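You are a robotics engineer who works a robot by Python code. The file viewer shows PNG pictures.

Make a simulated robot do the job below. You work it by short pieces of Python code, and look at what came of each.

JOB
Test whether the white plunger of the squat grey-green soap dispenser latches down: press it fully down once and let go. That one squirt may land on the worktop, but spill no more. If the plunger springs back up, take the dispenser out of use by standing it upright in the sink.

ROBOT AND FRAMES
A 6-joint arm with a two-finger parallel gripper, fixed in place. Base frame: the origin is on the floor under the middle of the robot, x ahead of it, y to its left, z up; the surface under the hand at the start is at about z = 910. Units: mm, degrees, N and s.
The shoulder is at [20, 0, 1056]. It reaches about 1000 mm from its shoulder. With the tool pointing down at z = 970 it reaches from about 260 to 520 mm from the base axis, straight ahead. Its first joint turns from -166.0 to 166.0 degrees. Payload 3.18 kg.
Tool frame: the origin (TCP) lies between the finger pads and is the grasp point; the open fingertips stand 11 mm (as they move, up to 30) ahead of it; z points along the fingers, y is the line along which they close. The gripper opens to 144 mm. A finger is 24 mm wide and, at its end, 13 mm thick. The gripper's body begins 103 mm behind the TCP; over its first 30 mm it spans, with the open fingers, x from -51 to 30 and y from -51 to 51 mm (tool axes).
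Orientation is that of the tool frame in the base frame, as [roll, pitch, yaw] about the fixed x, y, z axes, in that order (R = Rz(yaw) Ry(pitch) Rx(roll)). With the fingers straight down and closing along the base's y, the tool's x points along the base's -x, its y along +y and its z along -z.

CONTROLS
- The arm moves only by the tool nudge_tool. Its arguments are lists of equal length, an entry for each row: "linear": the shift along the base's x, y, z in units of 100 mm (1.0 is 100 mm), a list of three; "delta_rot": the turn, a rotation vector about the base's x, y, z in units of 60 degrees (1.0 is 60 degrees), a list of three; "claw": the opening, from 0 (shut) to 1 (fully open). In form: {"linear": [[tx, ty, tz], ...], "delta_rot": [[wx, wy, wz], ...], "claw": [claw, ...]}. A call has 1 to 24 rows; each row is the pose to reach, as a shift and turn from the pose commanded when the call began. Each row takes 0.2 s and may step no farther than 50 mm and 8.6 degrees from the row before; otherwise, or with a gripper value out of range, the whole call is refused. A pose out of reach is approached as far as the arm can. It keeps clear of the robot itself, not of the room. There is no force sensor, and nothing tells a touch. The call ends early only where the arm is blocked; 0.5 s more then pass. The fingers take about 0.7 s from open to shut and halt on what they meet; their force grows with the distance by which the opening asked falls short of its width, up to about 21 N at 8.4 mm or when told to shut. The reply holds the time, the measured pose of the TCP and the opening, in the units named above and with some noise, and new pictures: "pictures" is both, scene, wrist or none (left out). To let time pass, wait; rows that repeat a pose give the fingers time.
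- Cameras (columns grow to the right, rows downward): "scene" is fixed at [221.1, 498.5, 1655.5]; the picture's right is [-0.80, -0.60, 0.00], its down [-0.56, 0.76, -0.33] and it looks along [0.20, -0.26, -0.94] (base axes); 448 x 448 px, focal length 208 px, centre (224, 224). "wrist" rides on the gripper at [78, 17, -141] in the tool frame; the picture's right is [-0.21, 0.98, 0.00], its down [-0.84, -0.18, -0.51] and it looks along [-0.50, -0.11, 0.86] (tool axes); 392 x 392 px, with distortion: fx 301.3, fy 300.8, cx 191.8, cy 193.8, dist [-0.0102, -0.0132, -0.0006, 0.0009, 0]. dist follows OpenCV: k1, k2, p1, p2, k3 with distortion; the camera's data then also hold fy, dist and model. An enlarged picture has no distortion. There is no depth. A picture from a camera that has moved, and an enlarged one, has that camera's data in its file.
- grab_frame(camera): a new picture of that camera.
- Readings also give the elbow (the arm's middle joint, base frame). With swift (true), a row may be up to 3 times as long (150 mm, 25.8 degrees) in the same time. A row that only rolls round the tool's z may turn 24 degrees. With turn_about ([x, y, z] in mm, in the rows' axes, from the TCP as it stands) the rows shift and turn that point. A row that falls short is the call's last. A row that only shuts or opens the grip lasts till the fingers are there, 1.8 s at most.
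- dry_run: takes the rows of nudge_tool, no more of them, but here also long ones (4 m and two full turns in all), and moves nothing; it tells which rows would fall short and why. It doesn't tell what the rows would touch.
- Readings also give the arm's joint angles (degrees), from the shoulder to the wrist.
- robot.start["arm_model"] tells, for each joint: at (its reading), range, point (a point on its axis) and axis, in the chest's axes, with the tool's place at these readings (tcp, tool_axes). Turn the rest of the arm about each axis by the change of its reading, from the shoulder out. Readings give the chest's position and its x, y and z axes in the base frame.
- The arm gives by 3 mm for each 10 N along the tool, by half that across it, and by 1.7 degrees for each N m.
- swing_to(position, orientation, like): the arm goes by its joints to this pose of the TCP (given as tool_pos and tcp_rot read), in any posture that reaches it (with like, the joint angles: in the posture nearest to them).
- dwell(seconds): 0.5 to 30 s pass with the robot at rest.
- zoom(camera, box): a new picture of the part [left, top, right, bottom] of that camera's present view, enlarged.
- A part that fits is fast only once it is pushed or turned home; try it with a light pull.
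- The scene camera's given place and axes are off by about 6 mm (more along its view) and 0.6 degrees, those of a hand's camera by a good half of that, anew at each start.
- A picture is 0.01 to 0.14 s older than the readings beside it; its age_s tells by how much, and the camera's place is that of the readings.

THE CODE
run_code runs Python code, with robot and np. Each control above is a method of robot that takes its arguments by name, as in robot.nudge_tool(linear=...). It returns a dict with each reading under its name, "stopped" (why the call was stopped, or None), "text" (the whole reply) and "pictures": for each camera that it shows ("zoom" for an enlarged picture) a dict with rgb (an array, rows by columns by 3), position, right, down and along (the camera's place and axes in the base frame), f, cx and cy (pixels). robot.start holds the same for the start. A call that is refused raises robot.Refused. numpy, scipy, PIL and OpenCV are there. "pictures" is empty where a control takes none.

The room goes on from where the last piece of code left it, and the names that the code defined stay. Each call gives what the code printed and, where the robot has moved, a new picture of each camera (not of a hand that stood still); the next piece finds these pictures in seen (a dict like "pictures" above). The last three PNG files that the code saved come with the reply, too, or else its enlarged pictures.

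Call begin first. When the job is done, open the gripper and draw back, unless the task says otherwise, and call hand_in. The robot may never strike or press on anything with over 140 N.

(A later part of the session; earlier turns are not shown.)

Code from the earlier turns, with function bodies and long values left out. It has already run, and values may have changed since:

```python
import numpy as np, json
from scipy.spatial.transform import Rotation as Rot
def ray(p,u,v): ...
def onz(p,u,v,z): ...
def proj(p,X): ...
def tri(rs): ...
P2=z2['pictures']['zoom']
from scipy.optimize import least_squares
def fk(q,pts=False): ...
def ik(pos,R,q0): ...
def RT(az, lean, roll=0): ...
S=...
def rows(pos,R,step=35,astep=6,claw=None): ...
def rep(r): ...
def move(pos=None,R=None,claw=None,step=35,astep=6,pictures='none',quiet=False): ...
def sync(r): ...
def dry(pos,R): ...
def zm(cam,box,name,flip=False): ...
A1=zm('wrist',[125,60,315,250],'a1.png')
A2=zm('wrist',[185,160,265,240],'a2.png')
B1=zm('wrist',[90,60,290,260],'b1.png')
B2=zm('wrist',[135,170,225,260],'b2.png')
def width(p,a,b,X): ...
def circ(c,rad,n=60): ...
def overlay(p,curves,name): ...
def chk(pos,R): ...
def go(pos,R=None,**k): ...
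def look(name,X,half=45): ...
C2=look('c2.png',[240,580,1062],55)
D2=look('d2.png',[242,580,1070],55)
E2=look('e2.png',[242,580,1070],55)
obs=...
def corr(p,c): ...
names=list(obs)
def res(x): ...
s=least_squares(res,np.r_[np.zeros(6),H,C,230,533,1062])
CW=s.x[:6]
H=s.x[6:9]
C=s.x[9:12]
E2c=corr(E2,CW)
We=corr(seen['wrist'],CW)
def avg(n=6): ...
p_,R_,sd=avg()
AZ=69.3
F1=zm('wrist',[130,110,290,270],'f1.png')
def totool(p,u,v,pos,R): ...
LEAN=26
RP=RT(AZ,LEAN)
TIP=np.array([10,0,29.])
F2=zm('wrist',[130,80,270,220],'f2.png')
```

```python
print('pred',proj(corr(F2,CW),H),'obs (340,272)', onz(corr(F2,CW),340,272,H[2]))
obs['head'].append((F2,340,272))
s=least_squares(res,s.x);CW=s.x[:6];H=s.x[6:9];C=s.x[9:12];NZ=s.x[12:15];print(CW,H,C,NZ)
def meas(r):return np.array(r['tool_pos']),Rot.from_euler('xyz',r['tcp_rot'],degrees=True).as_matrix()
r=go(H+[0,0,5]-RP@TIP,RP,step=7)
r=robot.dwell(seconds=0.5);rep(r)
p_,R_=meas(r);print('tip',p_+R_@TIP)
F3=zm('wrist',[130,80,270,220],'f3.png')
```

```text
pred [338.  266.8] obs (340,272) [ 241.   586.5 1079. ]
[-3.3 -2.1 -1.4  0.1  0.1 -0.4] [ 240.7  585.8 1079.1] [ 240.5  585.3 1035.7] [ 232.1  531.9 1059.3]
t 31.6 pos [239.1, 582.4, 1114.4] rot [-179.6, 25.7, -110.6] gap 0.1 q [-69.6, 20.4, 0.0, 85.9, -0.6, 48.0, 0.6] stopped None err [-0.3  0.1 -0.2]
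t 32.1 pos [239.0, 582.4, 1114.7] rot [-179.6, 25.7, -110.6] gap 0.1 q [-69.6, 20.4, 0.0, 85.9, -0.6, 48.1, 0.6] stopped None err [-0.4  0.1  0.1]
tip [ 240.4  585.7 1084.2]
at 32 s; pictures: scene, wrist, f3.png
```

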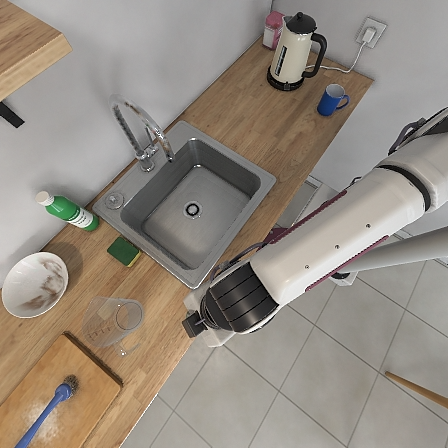

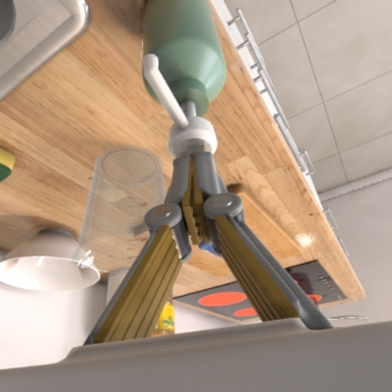

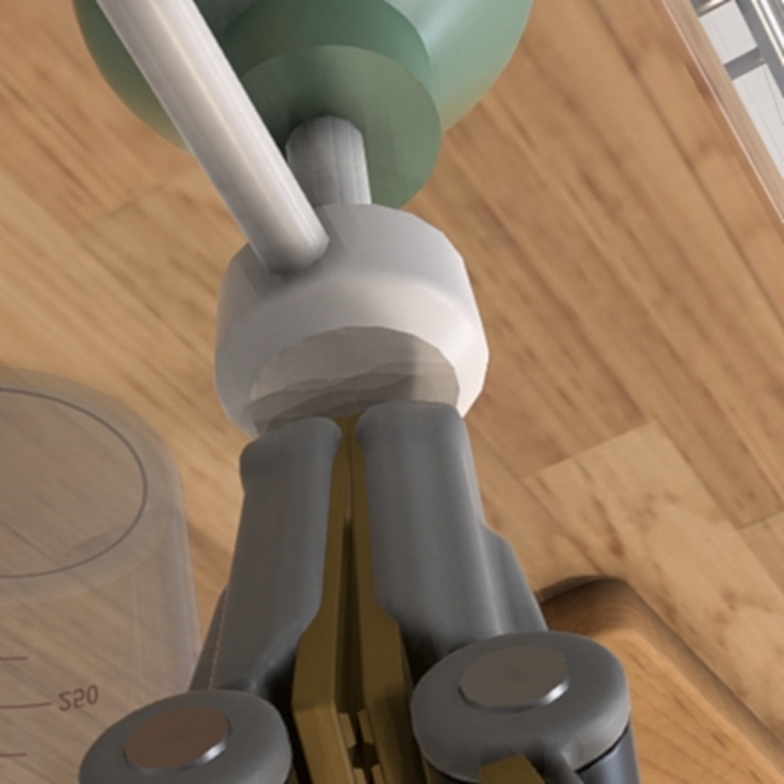

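```python
move(S['pos']+RP@np.array([0,0.8,0]),quiet=True)
LOG=[]
def down(dz,dxy=(0,0)):
    r=move(S['pos']+[dxy[0],dxy[1],-dz],step=3,quiet=True)
    p_,R_=meas(r);t=p_+R_@TIP;tc=S['pos']+S['R']@TIP
    LOG.append((tc[2],t[2]));print('t',r['clock'],'cmd tip',tc,'meas tip',t,'lag %.1f'%(t[2]-tc[2]),'rot',r['tcp_rot'],'gap',r['finger_gap']);return r
for i in range(5): r=down(3)
F4=zm('wrist',[130,80,270,220],'f4.png')
```

```text
t 33.4 cmd tip [ 239.9  586.1 1081.1] meas tip [ 239.7  586.2 1081.8] lag 0.7 rot [-179.6, 25.6, -110.6] gap 0.1
t 33.9 cmd tip [ 239.9  586.1 1078.1] meas tip [ 240.5  585.3 1078.7] lag 0.6 rot [-179.6, 25.7, -110.6] gap 0.1
t 34.5 cmd tip [ 239.9  586.1 1075.1] meas tip [ 239.   585.8 1076.6] lag 1.5 rot [-179.6, 25.7, -110.6] gap 0.1
t 35.1 cmd tip [ 239.9  586.1 1072.1] meas tip [ 239.   586.3 1074.3] lag 2.2 rot [-179.6, 25.8, -110.6] gap 0.1
t 35.6 cmd tip [ 239.9  586.1 1069.1] meas tip [ 239.1  585.8 1072.1] lag 3.0 rot [-179.6, 25.9, -110.6] gap 0.1
at 36 s; pictures: scene, wrist, f4.png
```

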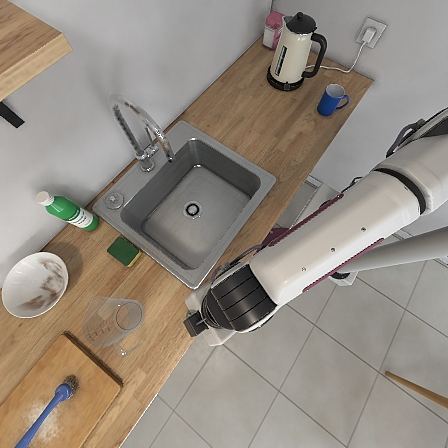

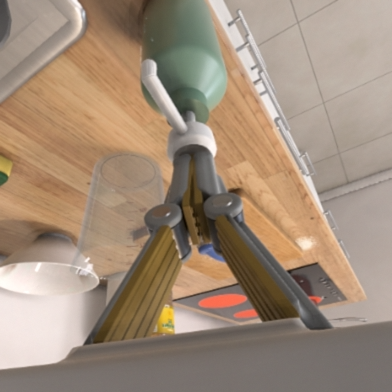

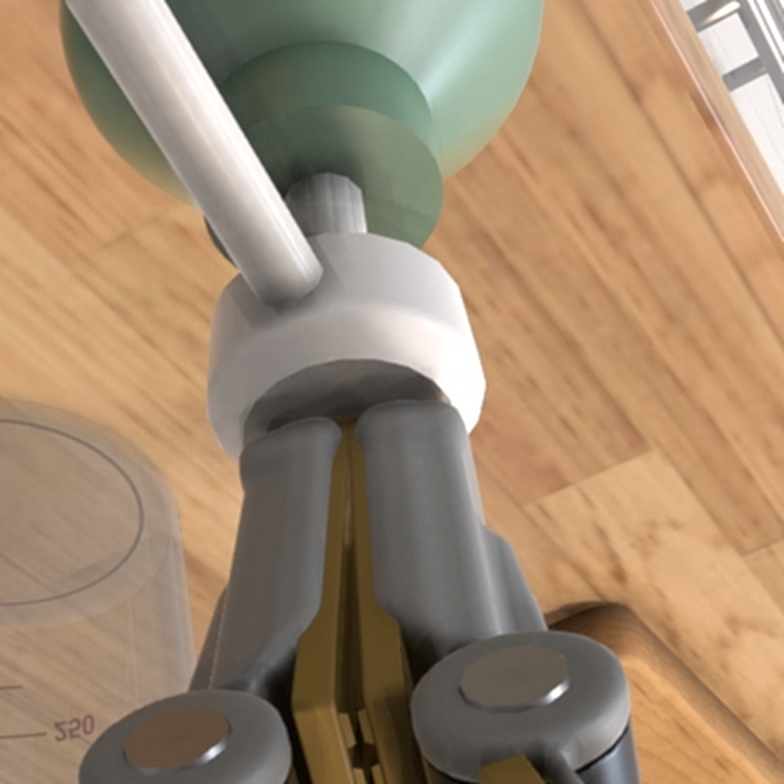

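```python
for i in range(5):
    r=down(3,(0.25,0.15))
    if LOG[-2][1]-LOG[-1][1]<0.9: print('slowed');break
F5=zm('wrist',[130,80,270,220],'f5.png')
```

```text
t 37.0 cmd tip [ 240.2  586.2 1066.1] meas tip [ 239.5  585.  1070.8] lag 4.7 rot [-179.6, 25.9, -110.6] gap 0.1
t 37.7 cmd tip [ 240.4  586.4 1063.1] meas tip [ 239.8  585.7 1068.5] lag 5.4 rot [-179.8, 25.9, -110.7] gap 0.1
t 38.5 cmd tip [ 240.7  586.5 1060.1] meas tip [ 239.5  586.6 1066.6] lag 6.5 rot [-179.6, 25.9, -110.6] gap 0.1
t 39.1 cmd tip [ 240.9  586.7 1057.1] meas tip [ 239.7  586.9 1066.5] lag 9.3 rot [-179.7, 26.1, -110.6] gap 0.1
slowed
at 39 s; pictures: scene, wrist, f5.png
```

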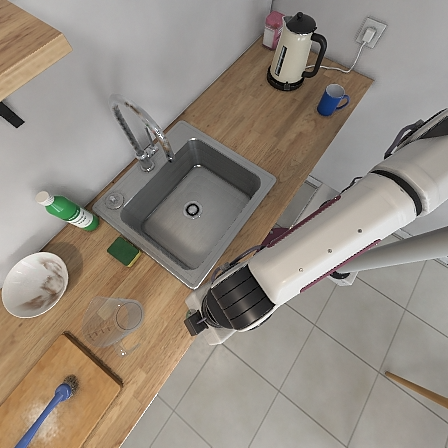

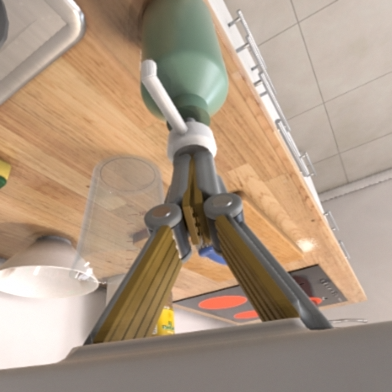

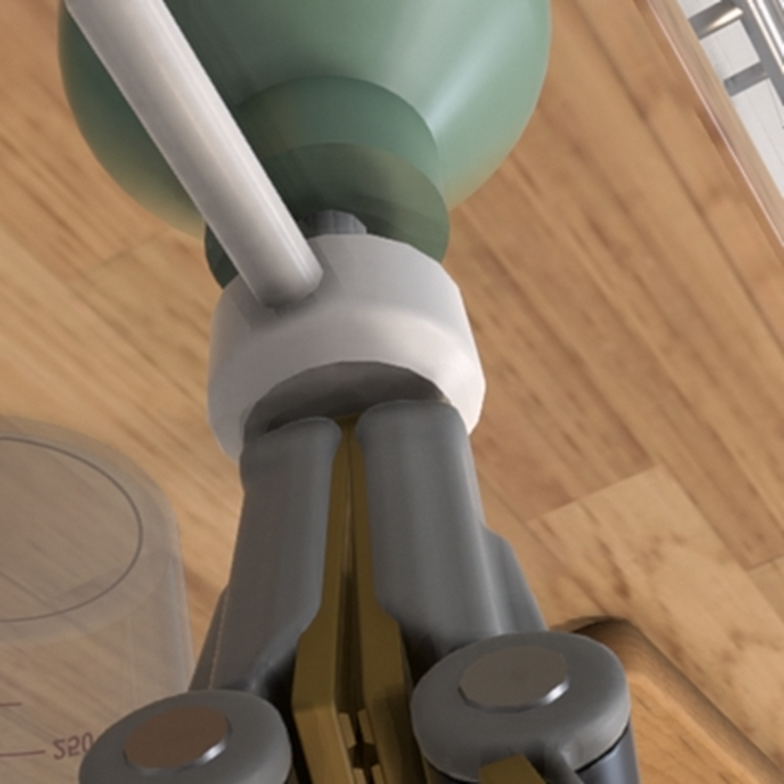

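```python
for i in range(2):
    r=down(2.5,(0.15,0.1))
r=robot.dwell(seconds=0.6);p_,R_=meas(r);print(p_+R_@TIP)
F6=zm('wrist',[130,80,270,220],'f6.png')
F7=zm('wrist',[90,0,290,200],'f7.png')
```

```text
t 39.5 cmd tip [ 241.1  586.8 1054.6] meas tip [ 239.8  587.  1066.5] lag 11.8 rot [-179.7, 26.1, -110.6] gap 0.1
t 39.9 cmd tip [ 241.2  586.9 1052.1] meas tip [ 239.7  586.6 1066.3] lag 14.1 rot [-179.8, 26.3, -110.7] gap 0.1
[ 239.6  586.6 1066.3]
at 41 s; pictures: scene, wrist, f6.png, f7.png
```

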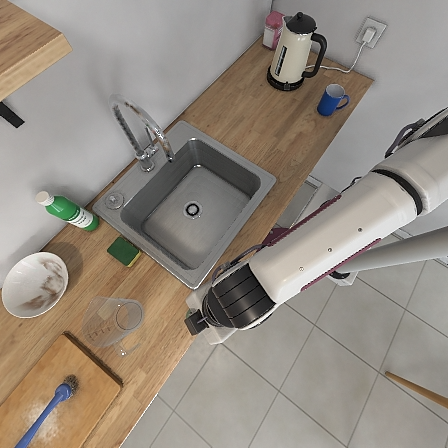

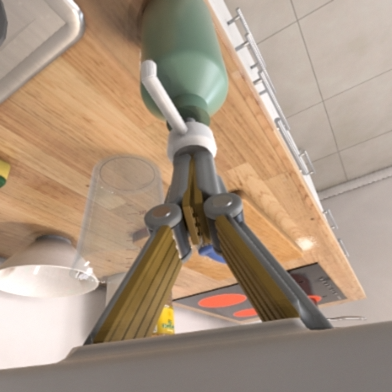

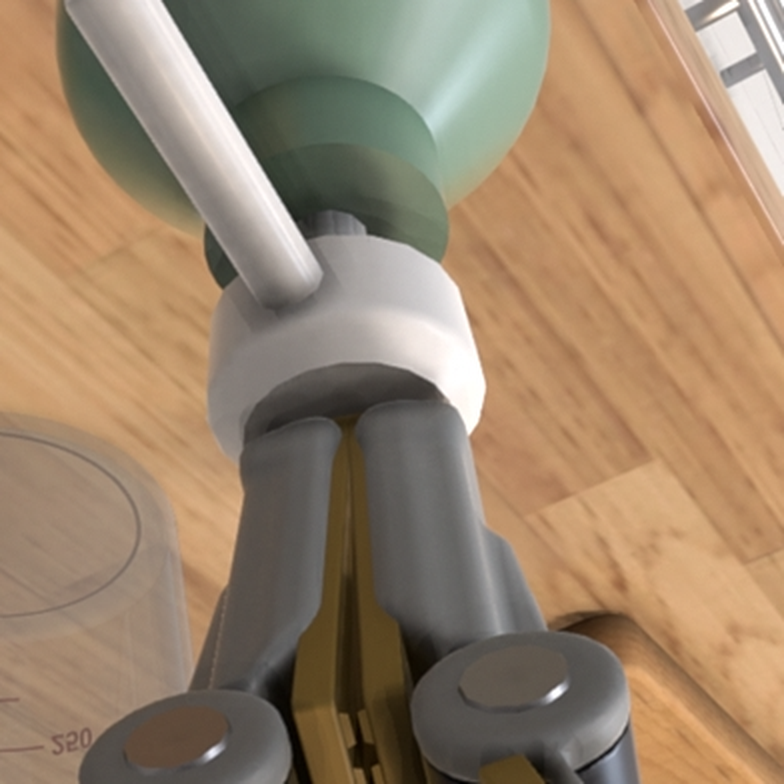

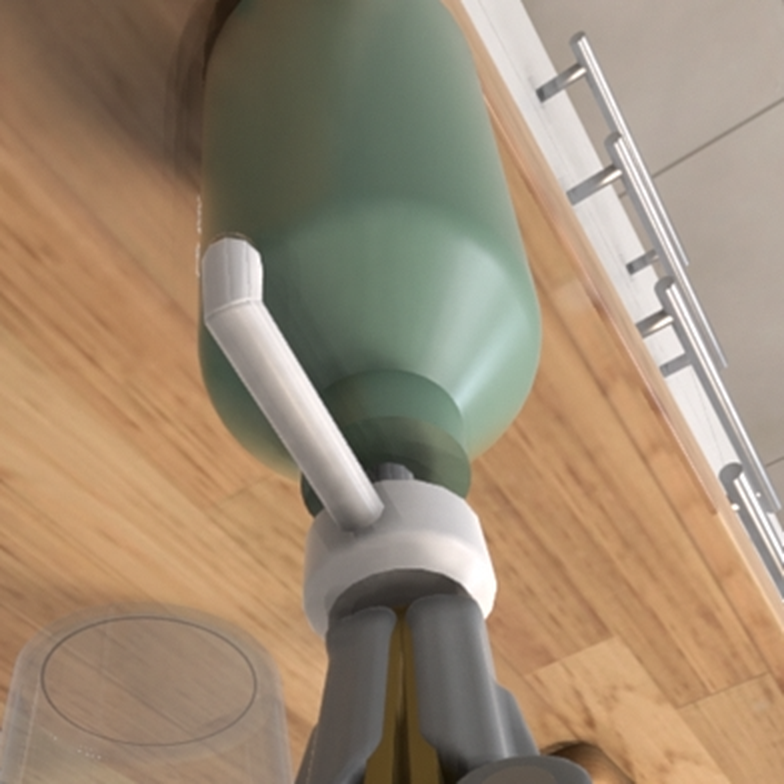

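```python
move(S['pos']+[-0.8,-0.5,14],step=4)
move(S['pos']+[0,0,36],step=5)
F8=zm('wrist',[130,80,270,220],'f8.png')
go([220,510,1140],RT(67,33))
r=go([210,470,1090],RT(66,35))
robot.dwell(seconds=3)
A3=zm('wrist',[185,160,265,240],'a3.png')
A4=zm('scene',[160,280,235,355],'a4.png')
```

```text
t 41.7 pos [238.9, 583.9, 1100.3] rot [-179.7, 25.8, -110.7] gap 0.1 q [-69.7, 20.8, 0.0, 87.8, -0.6, 45.6, 0.7] stopped None err [-0.2  1.   3.7]
t 43.7 pos [237.8, 583.3, 1132.2] rot [-179.7, 25.8, -110.5] gap 0.1 q [-69.7, 20.0, 0.0, 83.2, -0.6, 51.1, 0.6] stopped None err [-1.3  0.4 -0.4]
t 44.8 pos [219.2, 510.2, 1139.2] rot [-179.7, 32.7, -113.0] gap 0.1 q [-69.3, 5.4, 0.0, 104.8, -2.6, 37.1, 4.0] stopped None err [-0.8  0.2 -0.8]
t 45.8 pos [209.4, 470.7, 1089.3] rot [-179.6, 34.9, -113.6] gap 0.1 q [-69.2, 1.2, 0.0, 119.7, -5.1, 24.3, 7.0] stopped None err [-0.6  0.7 -0.7]
at 49 s; pictures: scene, wrist, f8.png, a3.png, a4.png
```

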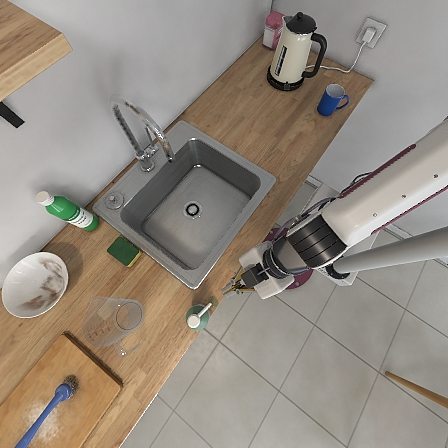

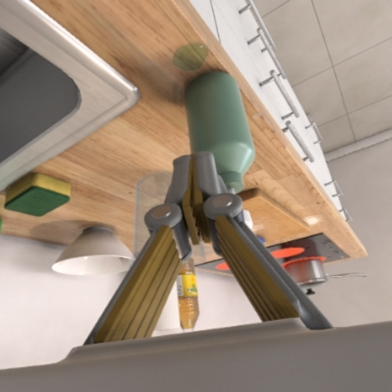

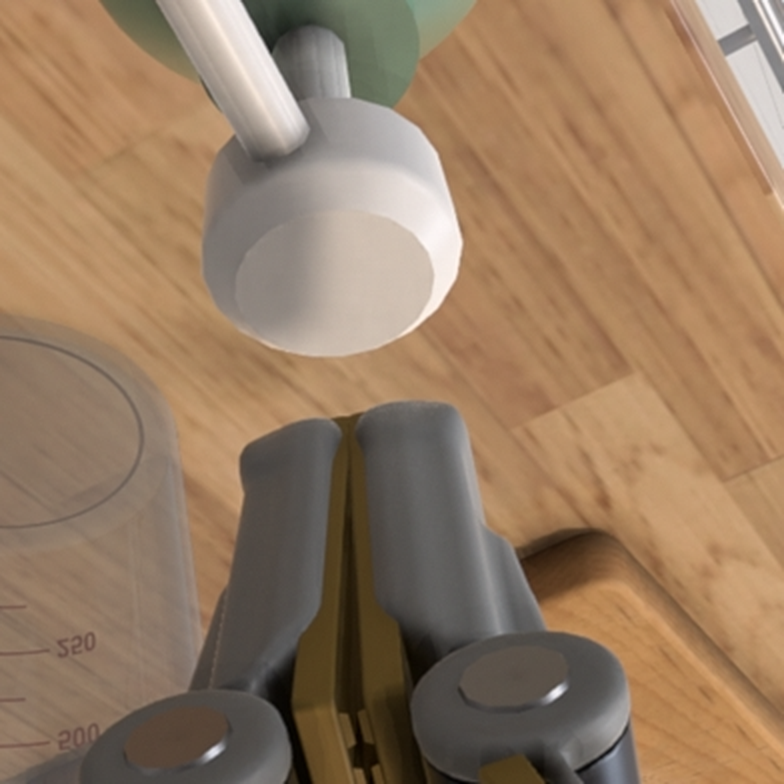

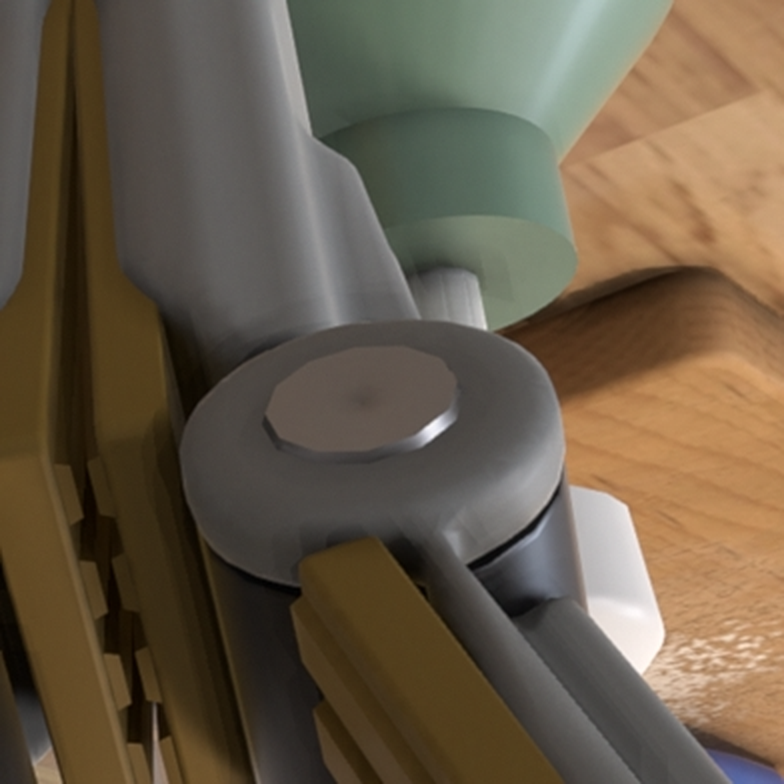

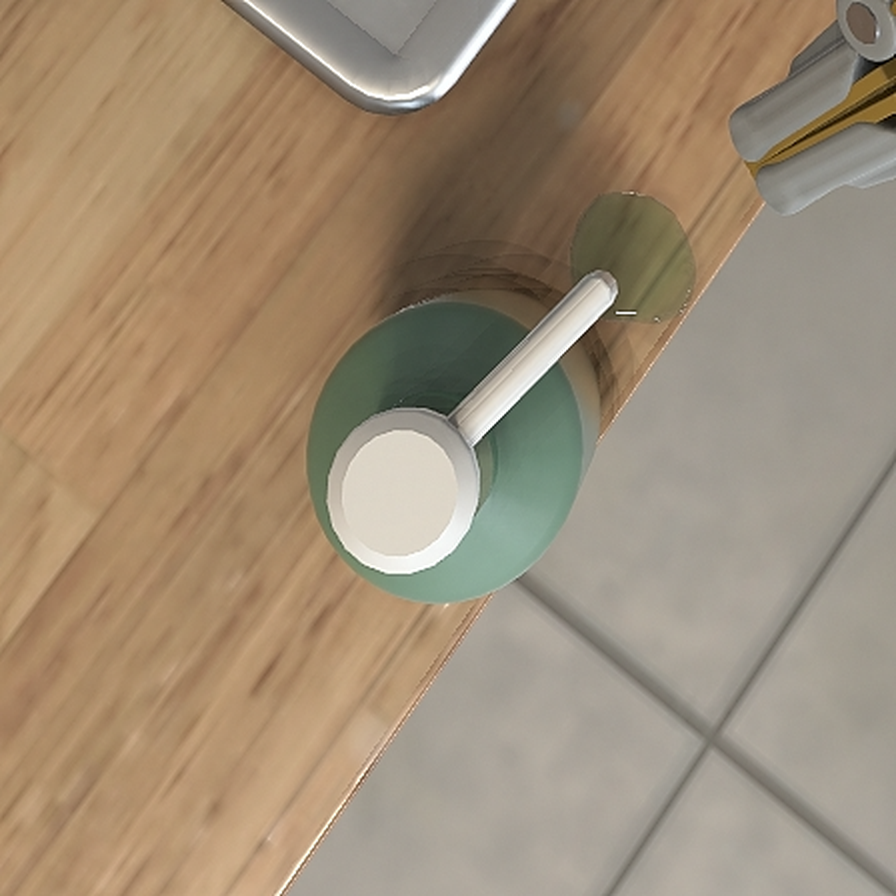

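```python
move(claw=1)
A5=zm('wrist',[185,160,265,240],'a5.png')
print('head now pred',proj(corr(A5,CW),H))
o,d=ray(P2,195,150);print('tap outlet if y=272',o+d*(272-o[1])/d[1])
go([350,360,1100],RT(46,28))
r=go([450,330,1020],RT(40,15),pictures='wrist');K1=r['pictures']['wrist']
K1=zm('wrist',[0,0,392,392],'k1.png')
r=go([470,170,1000],RT(25,10),pictures='wrist')
K2=zm('wrist',[0,0,392,392],'k2.png')
```

```text
t 50.2 pos [209.7, 470.7, 1089.0] rot [-179.5, 34.8, -113.7] gap 144.2 q [-69.1, 1.3, 0.0, 119.7, -5.0, 24.5, 6.9] stopped None err [-0.3  0.7 -1. ]
head now pred [509.3 709.7]
tap outlet if y=272 [ 595.2  272.  1102.9]
t 52.0 pos [350.0, 358.3, 1099.9] rot [179.9, 27.7, -133.9] gap 144.2 q [-47.9, 0.9, 0.0, 115.1, -1.4, 36.3, 2.6] stopped None err [ 0.  -1.7 -0.1]
t 53.6 pos [449.9, 328.6, 1018.9] rot [-179.8, 14.7, -139.9] gap 144.2 q [-37.2, 19.1, 0.0, 101.6, 0.7, 44.6, -3.3] stopped None err [-0.1 -1.4 -1.1]
t 55.4 pos [469.8, 170.4, 1000.6] rot [-179.9, 9.6, -155.0] gap 144.2 q [-20.5, 15.2, 0.0, 110.0, 0.9, 45.2, -5.1] stopped None err [-0.2  0.4  0.6]
at 55 s; pictures: scene, wrist, a5.png, k1.png, k2.png
```

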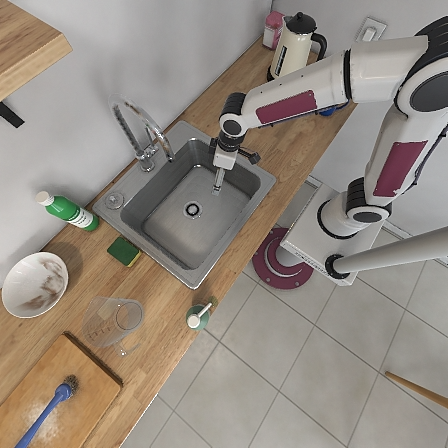

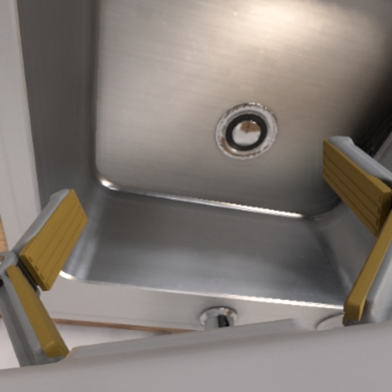

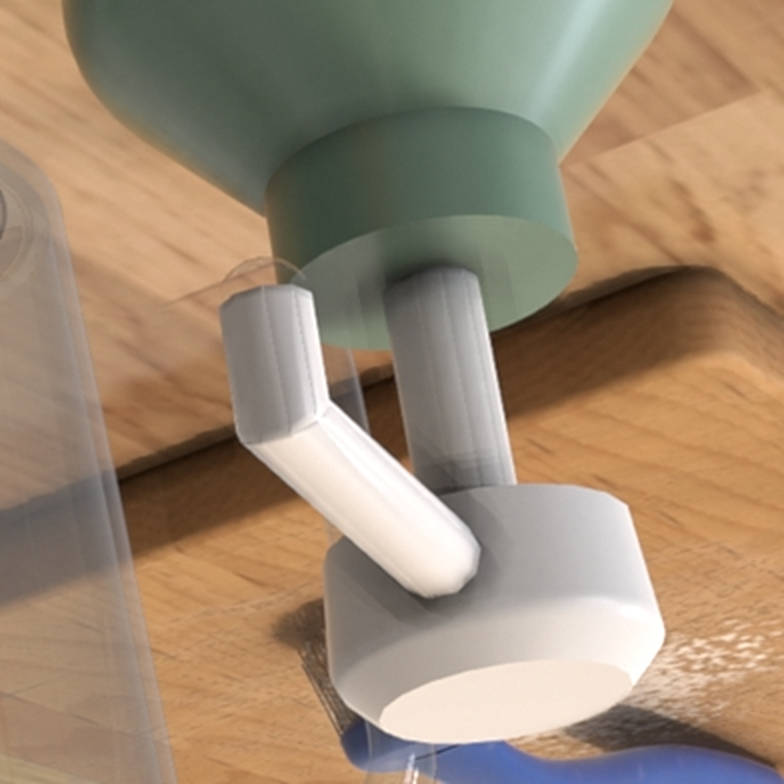

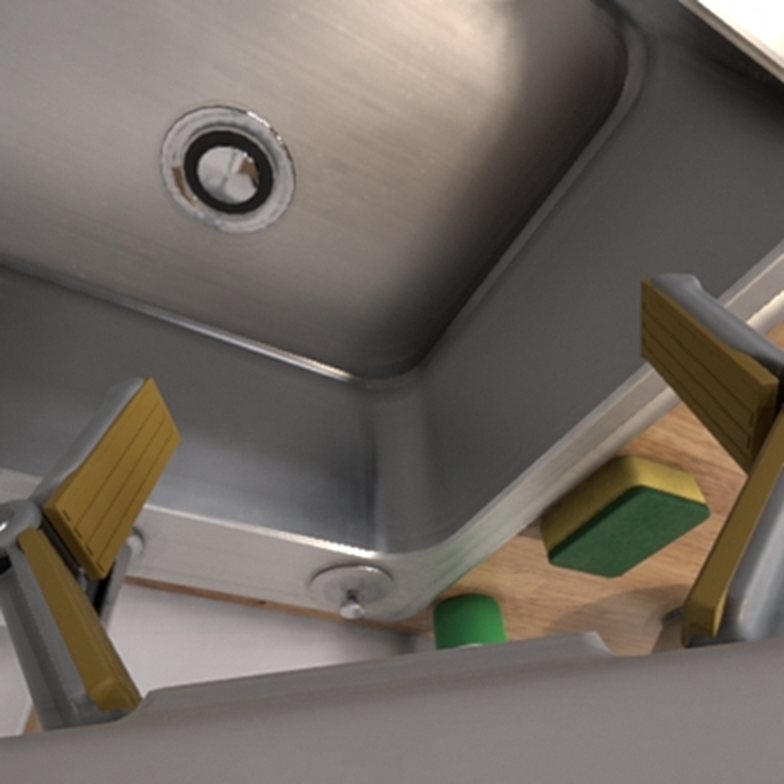

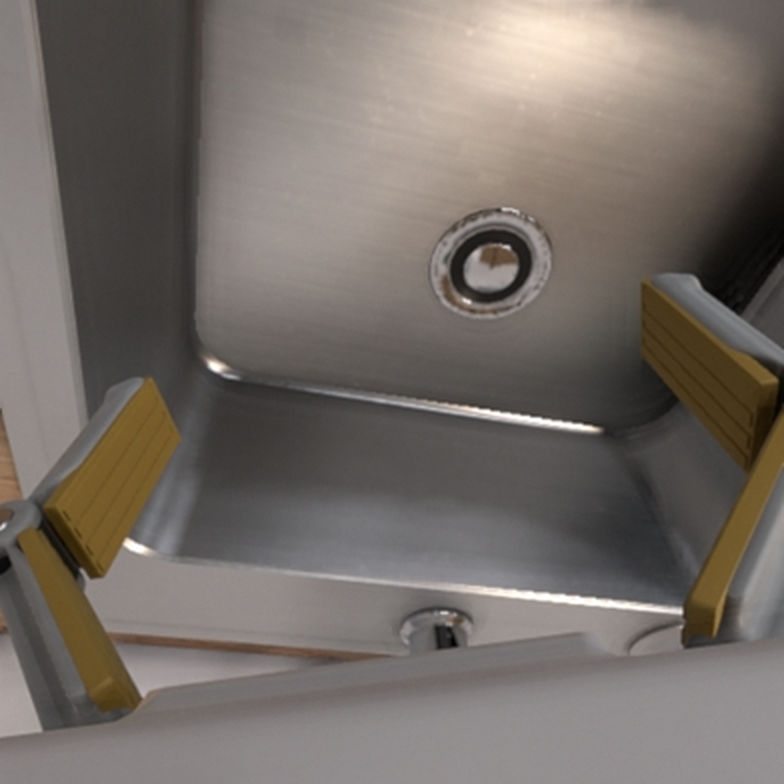

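```python
K1c,K2c=corr(K1,CW),corr(K2,CW)
D,e=tri([ray(K1c,228,170),ray(K2c,491,264)]);print('drain',D,e, tri([ray(K1c,228,170),ray(K2c,491,264),ray(We,325,303)]))
print('dia',width(K2c,(430,270),(552,258),D))
zf=D[2]
print('floor far edge',onz(K2c,230,375,zf),onz(K2c,600,428,zf),'floor right edge',onz(K2c,200,20,zf),onz(K2c,200,330,zf))
print('floor left edge',onz(K1c,430,350,zf),onz(K1c,620,100,zf),onz(K1c,600,10,zf))
print('rim far',onz(K2c,170,558,914),onz(K2c,670,608,914),'rim right',onz(K2c,35,0,914),onz(K2c,82,400,914),'rim left',onz(K1c,450,535,914),onz(K1c,640,368,914),'rim near',onz(K1c,683,0,914),onz(K1c,783,75,914))
print('tap base',onz(K2c,436,627,916))
print('We rim',onz(We,245,250,914),onz(We,252,320,914),onz(We,280,217,914),onz(We,345,209,914))
print('bottle base', [onz(corr(A1,CW),360,45,z_) for z_ in (908,912,916)], [onz(corr(B1,CW),357,43,z_) for z_ in (908,912,916)])
for z_ in (908,912,916): print(z_,np.linalg.norm(onz(corr(A1,CW),360,45,z_)[:2]-C[:2]),np.linalg.norm(onz(corr(B1,CW),357,43,z_)[:2]-C[:2]))
print('body w',width(corr(B1,CW),(262,405),(510,385),C-[0,0,35]))
print('sink outer corner tri',tri([ray(corr(A1,CW),55,135),ray(corr(B1,CW),117,225)]))
```

```text
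drain [552.1 274.3 739.9] [0.9, 0.9] (array([556.8, 276.4, 730.4]), [2.1, 1.6, 0.9])
dia 87.67173801511343
floor far edge [695.8  96.4 739.9] [687.5 430.5 739.9] floor right edge [443.8  62.4 739.9] [655.3  70.6 739.9]
floor left edge [630.9 485.2 739.9] [392.3 482.5 739.9] [360.6 435.2 739.9]
rim far [700.4  90.5 914. ] [695.4 429.4 914. ] rim right [416.6  49.3 914. ] [578.7  49.6 914. ] rim left [651.1 493.7 914. ] [469.8 494.8 914. ] rim near [342.3 382.8 914. ] [341.3 433.1 914. ]
tap base [747.  273.3 916. ]
We rim [338.7 467.2 914. ] [338.2 363.2 914. ] [396.  507.8 914. ] [498.9 506.6 914. ]
bottle base [array([224.3, 563.1, 908. ]), array([223. , 559.5, 912. ]), array([221.6, 556. , 916. ])] [array([216.3, 574. , 908. ]), array([212.6, 571.4, 912. ]), array([209. , 568.8, 916. ])]
908 27.449511284927425 26.646439910335552
912 31.14543188035368 31.06265353938946
916 34.86445015234169 35.49463902698885
body w 64.36694620461967
sink outer corner tri (array([304.3, 535.8, 913.7]), [3.7, 3.7])
at 55 s; pictures: none, as the robot has not moved
```

```python
GA=70;RG=RT(GA,60);rad=np.array([np.cos(np.radians(GA)),np.sin(np.radians(GA)),0])
BX=np.array([240.6,585.5,0]);PG=BX-6*rad+[0,0,988]
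for pos,az in [(PG,70),(PG-90*RG[:,2],70),((480,395,1050),75),((480,395,900),75),((480,395,810),75),((480,395,810),65),((500,395,810),60)]:
    q,e=ik(np.array(pos,float),RT(az,60),[-45,30,0,120,30,-30,-30]);T,M,P=fk(q,True);print(np.array(pos),az,q,round(e,1),'wrist',P[5],'elbow',P[3])
go([450,260,1080],RT(35,25))
go([330,420,1090],RT(55,42))
r=go(PG-100*RG[:,2],RG,pictures='both')
L1=zm('wrist',[60,60,340,340],'l1.png')
```

```text
[238.5 579.9 988. ] 70 [-69.   24.2   0.  127.5  -1.7 -31.7   0.9] 0.0 wrist [ 159.7  363.4 1121. ] elbow [  90.4  183.1 1399.2]
[ 211.9  506.6 1033. ] 70 [-68.7  10.2   0.  139.3  -2.3 -29.5   1.3] 0.0 wrist [ 133.1  290.2 1166. ] elbow [  59.   100.1 1436.4]
[ 480  395 1050] 75 [-23.3  21.8   0.  116.  -84.7 -43.   50.5] 0.0 wrist [ 420.3  172.5 1183. ] elbow [ 187.    71.9 1407. ]
[480 395 900] 75 [-23.3  39.7   0.  119.5 -64.4 -48.9  21.7] 0.0 wrist [ 420.3  172.5 1033. ] elbow [ 278.   111.1 1334.2]
[480 395 810] 75 [-23.3  52.3   0.  116.8 -57.5 -53.7  10.6] 0.0 wrist [420.3 172.5 943. ] elbow [ 327.5  132.4 1266.3]
[480 395 810] 65 [-27.2  51.2   0.  122.2 -40.5 -54.8   5. ] 0.0 wrist [382.6 186.3 943. ] elbow [ 314.   151.  1272.8]
[500 395 810] 60 [-28.2  51.4   0.  121.  -34.5 -53.6   5. ] 0.0 wrist [384.8 195.5 943. ] elbow [ 312.1  156.5 1271.5]
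t 56.8 pos [449.2, 261.2, 1080.6] rot [-179.6, 24.5, -145.1] gap 144.2 q [-30.4, 5.4, 0.0, 112.1, 2.5, 38.0, -6.1] stopped None err [-0.8  1.2  0.6]
t 59.0 pos [329.0, 420.7, 1089.3] rot [-179.9, 41.6, -125.1] gap 144.2 q [-53.1, 1.1, 0.0, 123.5, 4.9, 13.9, -6.2] stopped None err [-1.   0.7 -0.7]
Traceback (most recent call last):
  File "code21", line 7, in <module>
    r=go(PG-100*RG[:,2],RG,pictures='both')
  File "code9", line 8, in go
    if 'would fall short' in t: raise RuntimeError(t)
                                ^^^^^^^^^^^^^^^^^^^^^
RuntimeError: would fall short: row 2, 3, 4, 5 (row 2: the arm can't take that pose from this posture; short by 14.0 mm and 2.0 degrees; another posture of the arm reaches the last pose)
at 59 s; pictures: scene, wrist
```

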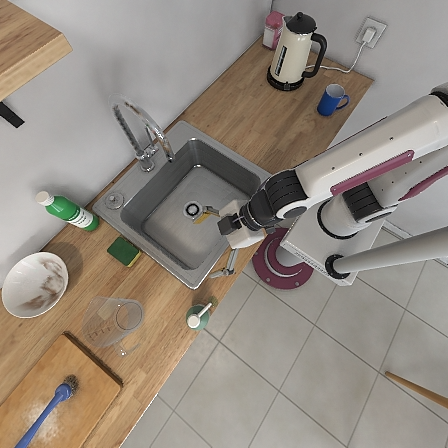

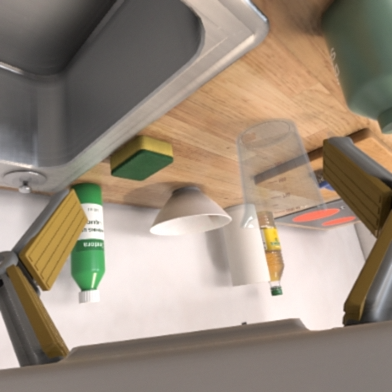

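```python
qa=np.array(robot.dwell(seconds=0.5)['joint angles']);qb=np.array([-58,3,0,134,0,-18,0.])
for t in np.linspace(0,1,5): print(fk(qa+(qb-qa)*t)[0])
T,M=fk(qb)
r=robot.swing_to(position=T.tolist(),orientation=Rot.from_matrix(M).as_euler('xyz',degrees=True).tolist(),like=qb.tolist())
S['pos']=T;S['R']=M;rep(r)
r=go(PG-100*RG[:,2],RG,pictures='both')
L1=zm('wrist',[60,60,340,340],'l1.png')
```

```text
[ 328.5  419.9 1090.1]
[ 328.5  432.7 1089.3]
[ 325.6  444.7 1090.4]
[ 319.7  455.8 1093.4]
[ 311.   465.6 1098. ]
t 61.3 pos [311.0, 465.0, 1098.2] rot [-179.9, 60.8, -122.1] gap 144.2 q [-58.1, 3.0, 0.0, 134.0, 0.6, -17.9, -0.5] stopped None err [ 0.  -0.6  0.2]
t 62.7 pos [206.5, 499.9, 1038.5] rot [179.9, 60.1, -110.2] gap 144.2 q [-69.0, 8.5, 0.0, 140.3, -1.7, -28.8, 1.1] stopped None err [-2.4  1.4  0.5]
at 63 s; pictures: scene, wrist, l1.png
```

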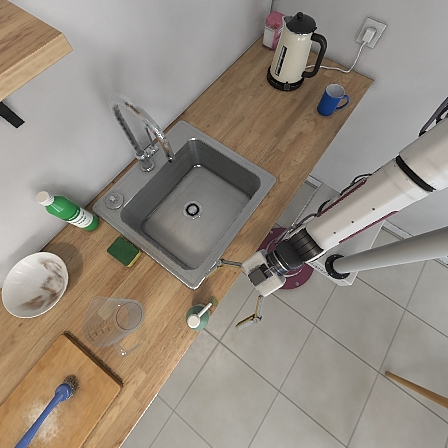

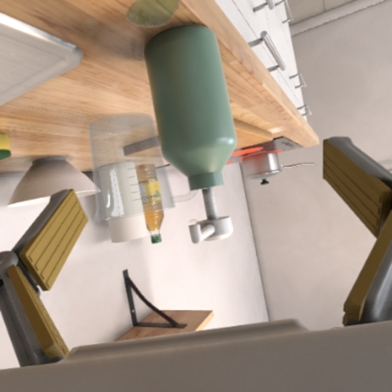

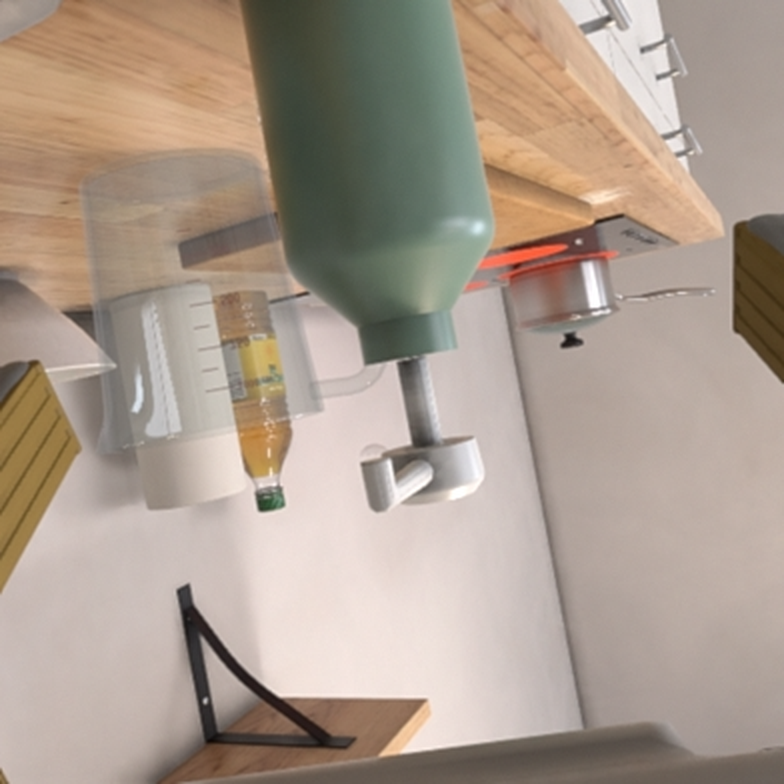

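```python
print('collar pred',proj(corr(L1,CW),C),'obs (411,357)')
r=go(PG-35*RG[:,2],RG,step=15)
r=robot.dwell(seconds=0.5);rep(r)
L2=zm('wrist',[0,0,392,392],'l2.png')
L3=zm('scene',[170,255,270,355],'l3.png')
p_,R_=meas(r)
print('bottle axis in tool',R_.T@(BX+[0,0,985]-p_),'nozzle',R_.T@(NZ+[0,0,15]-p_))
```

```text
collar pred [404.3 358.3] obs (411,357)
t 64.3 pos [228.3, 550.7, 1004.7] rot [179.9, 60.0, -110.1] gap 144.2 q [-68.9, 19.0, 0.0, 132.4, -1.9, -31.4, 1.1] stopped None err [ 0.1 -0.7 -0.8]
t 64.8 pos [227.3, 551.1, 1003.8] rot [179.9, 60.0, -110.1] gap 144.2 q [-68.8, 19.1, 0.0, 132.4, -2.0, -31.5, 1.2] stopped None err [-0.9 -0.3 -1.7]
bottle axis in tool [-2.2 -0.7 41.3] nozzle [-52.9 -11.  -49.4]
at 65 s; pictures: scene, wrist, l2.png, l3.png
```

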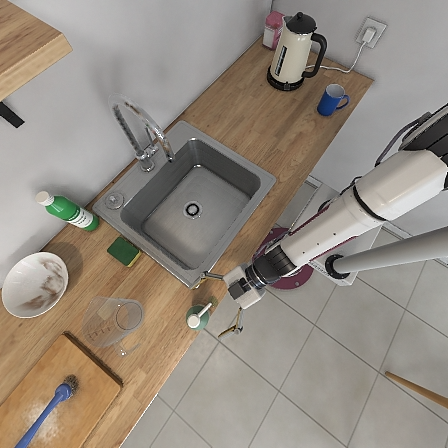

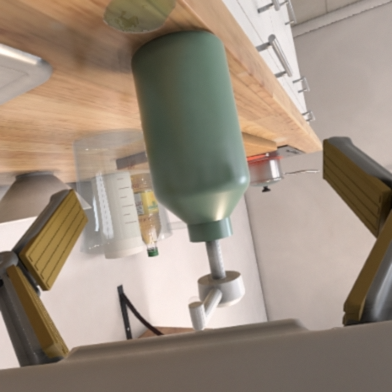

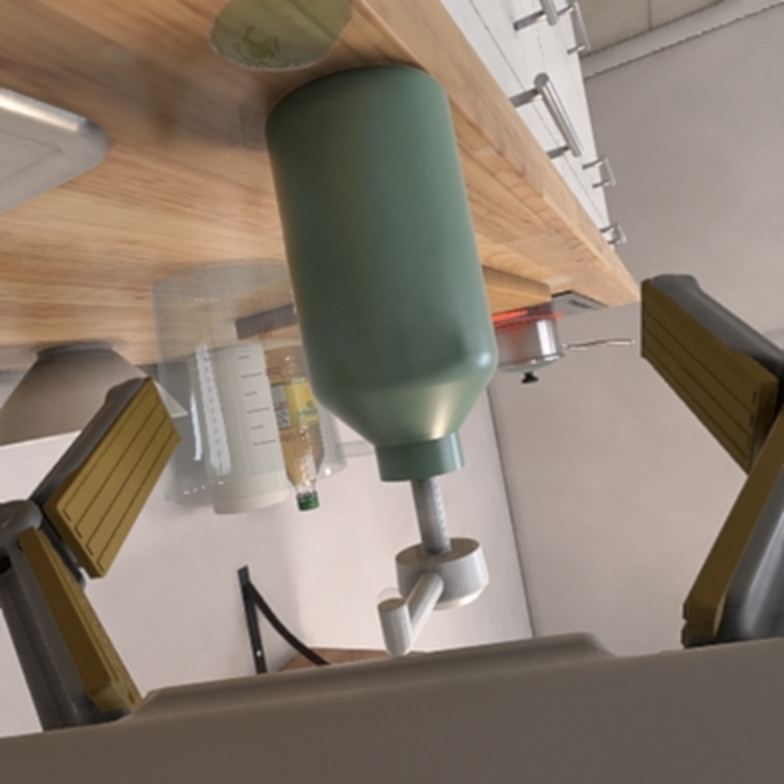

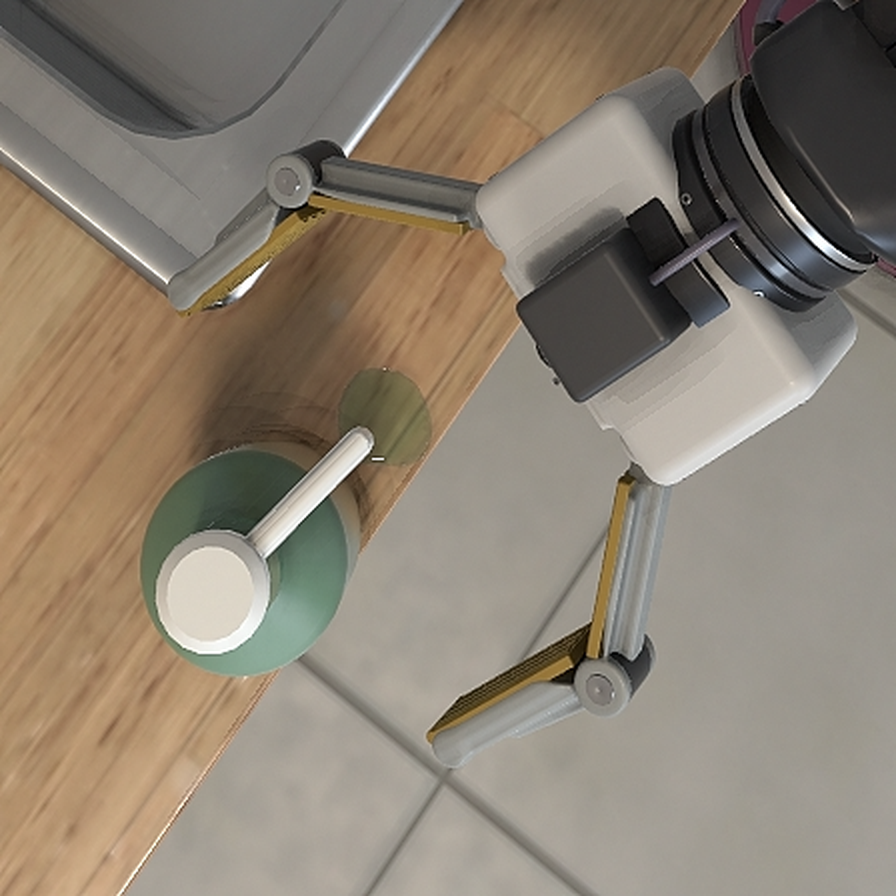

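```python
print('collar pred',proj(corr(L2,CW),C),'obs (423,476)')
r=go(PG+[0.3,0,0.5],RG,step=9)
for c in [0.85,0.7,0.58]: move(claw=c,quiet=True)
r=robot.dwell(seconds=0.5);rep(r)
L4=zm('wrist',[0,0,392,392],'l4.png')
L5=zm('scene',[170,265,250,345],'l5.png')
```

```text
collar pred [418.9 478.4] obs (423,476)
t 66.2 pos [238.6, 578.5, 988.5] rot [179.9, 60.0, -110.1] gap 144.2 q [-68.9, 24.2, 0.0, 127.5, -2.0, -31.7, 1.2] stopped None err [-0.2 -1.4  0. ]
t 68.8 pos [238.6, 578.6, 988.5] rot [179.9, 60.0, -110.1] gap 84.1 q [-68.9, 24.2, 0.0, 127.5, -2.0, -31.7, 1.2] stopped None err [-0.2 -1.3  0. ]
at 69 s; pictures: scene, wrist, l4.png, l5.png
```

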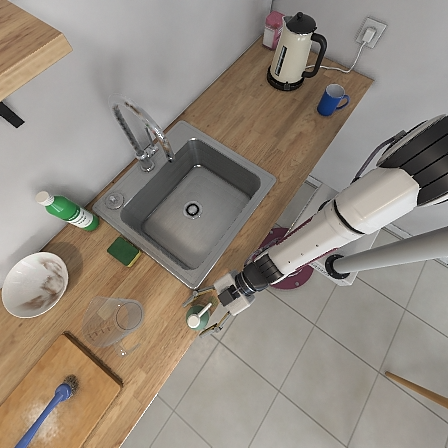

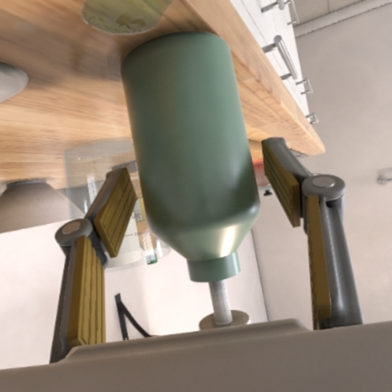

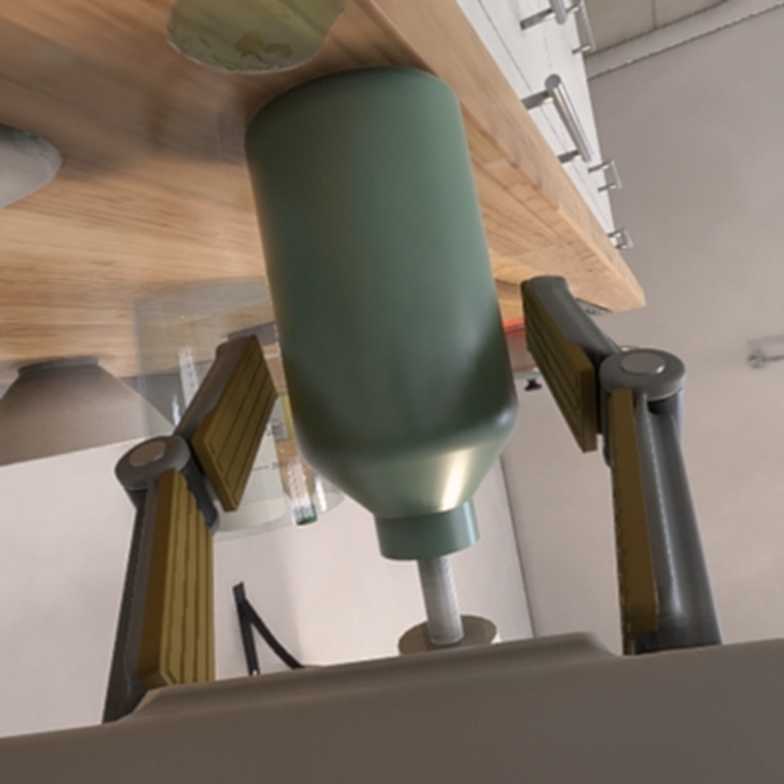

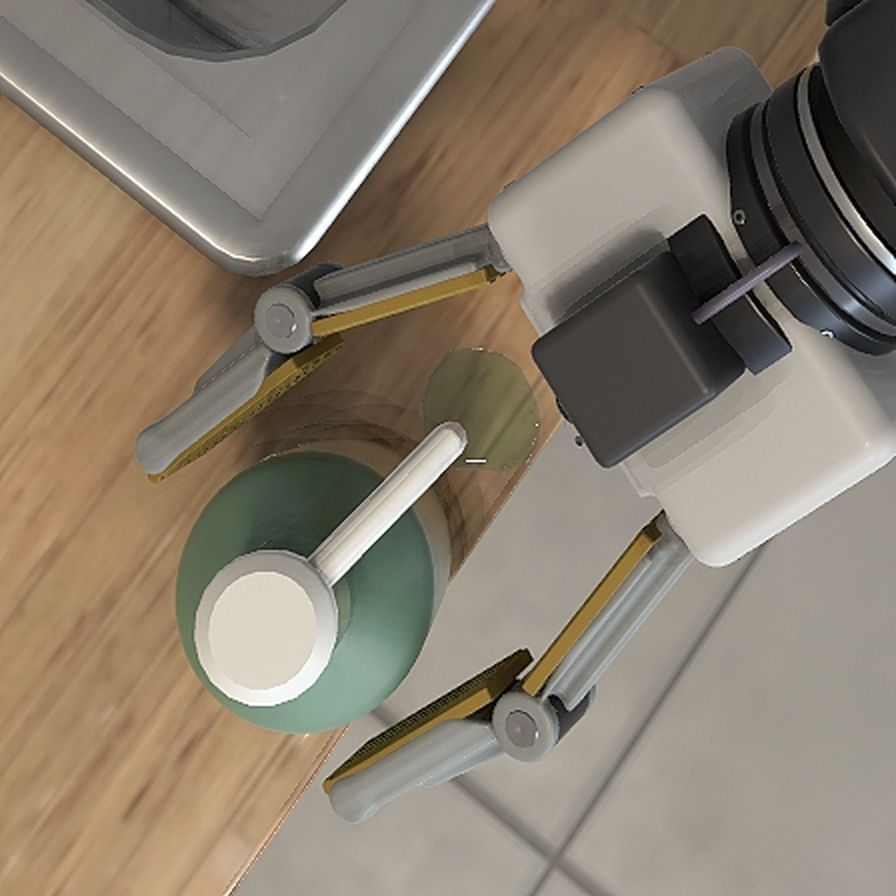

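```python
for c in [0.52,0.47,0.42,0.3,0.0]:
    r=move(claw=c,quiet=True);print(c,r['finger_gap'],r['tool_pos'])
r=robot.dwell(seconds=0.5);rep(r);PGm,RGm=meas(r)
M0=zm('wrist',[0,0,392,392],'m0.png')
r=go(S['pos']+[0,0,15],step=5)
r=robot.dwell(seconds=1);rep(r)
M1=zm('wrist',[0,0,392,392],'m1.png')
M2=zm('scene',[170,265,250,345],'m2.png')
```

```text
0.52 74.8 [238.6, 578.6, 988.5]
0.47 68.1 [238.6, 578.6, 988.5]
0.42 64.0 [238.4, 578.8, 988.7]
0.3 64.0 [238.4, 578.7, 988.7]
0.0 64.0 [238.4, 578.7, 988.7]
t 72.5 pos [238.4, 578.7, 988.7] rot [-180.0, 59.9, -110.0] gap 64.0 q [-68.9, 24.2, 0.0, 127.5, -1.9, -31.7, 1.0] stopped None err [-0.4 -1.2  0.2]
t 73.5 pos [239.6, 579.9, 1002.3] rot [180.0, 59.9, -109.9] gap 64.0 q [-68.9, 22.3, 0.0, 126.9, -2.0, -29.1, 1.2] stopped None err [ 0.8  0.  -1.2]
t 74.5 pos [239.6, 579.9, 1002.3] rot [180.0, 59.9, -109.9] gap 64.0 q [-68.9, 22.3, 0.0, 127.0, -2.0, -29.2, 1.2] stopped None err [ 0.8  0.  -1.2]
at 75 s; pictures: scene, wrist, m0.png, m1.png, m2.png
```

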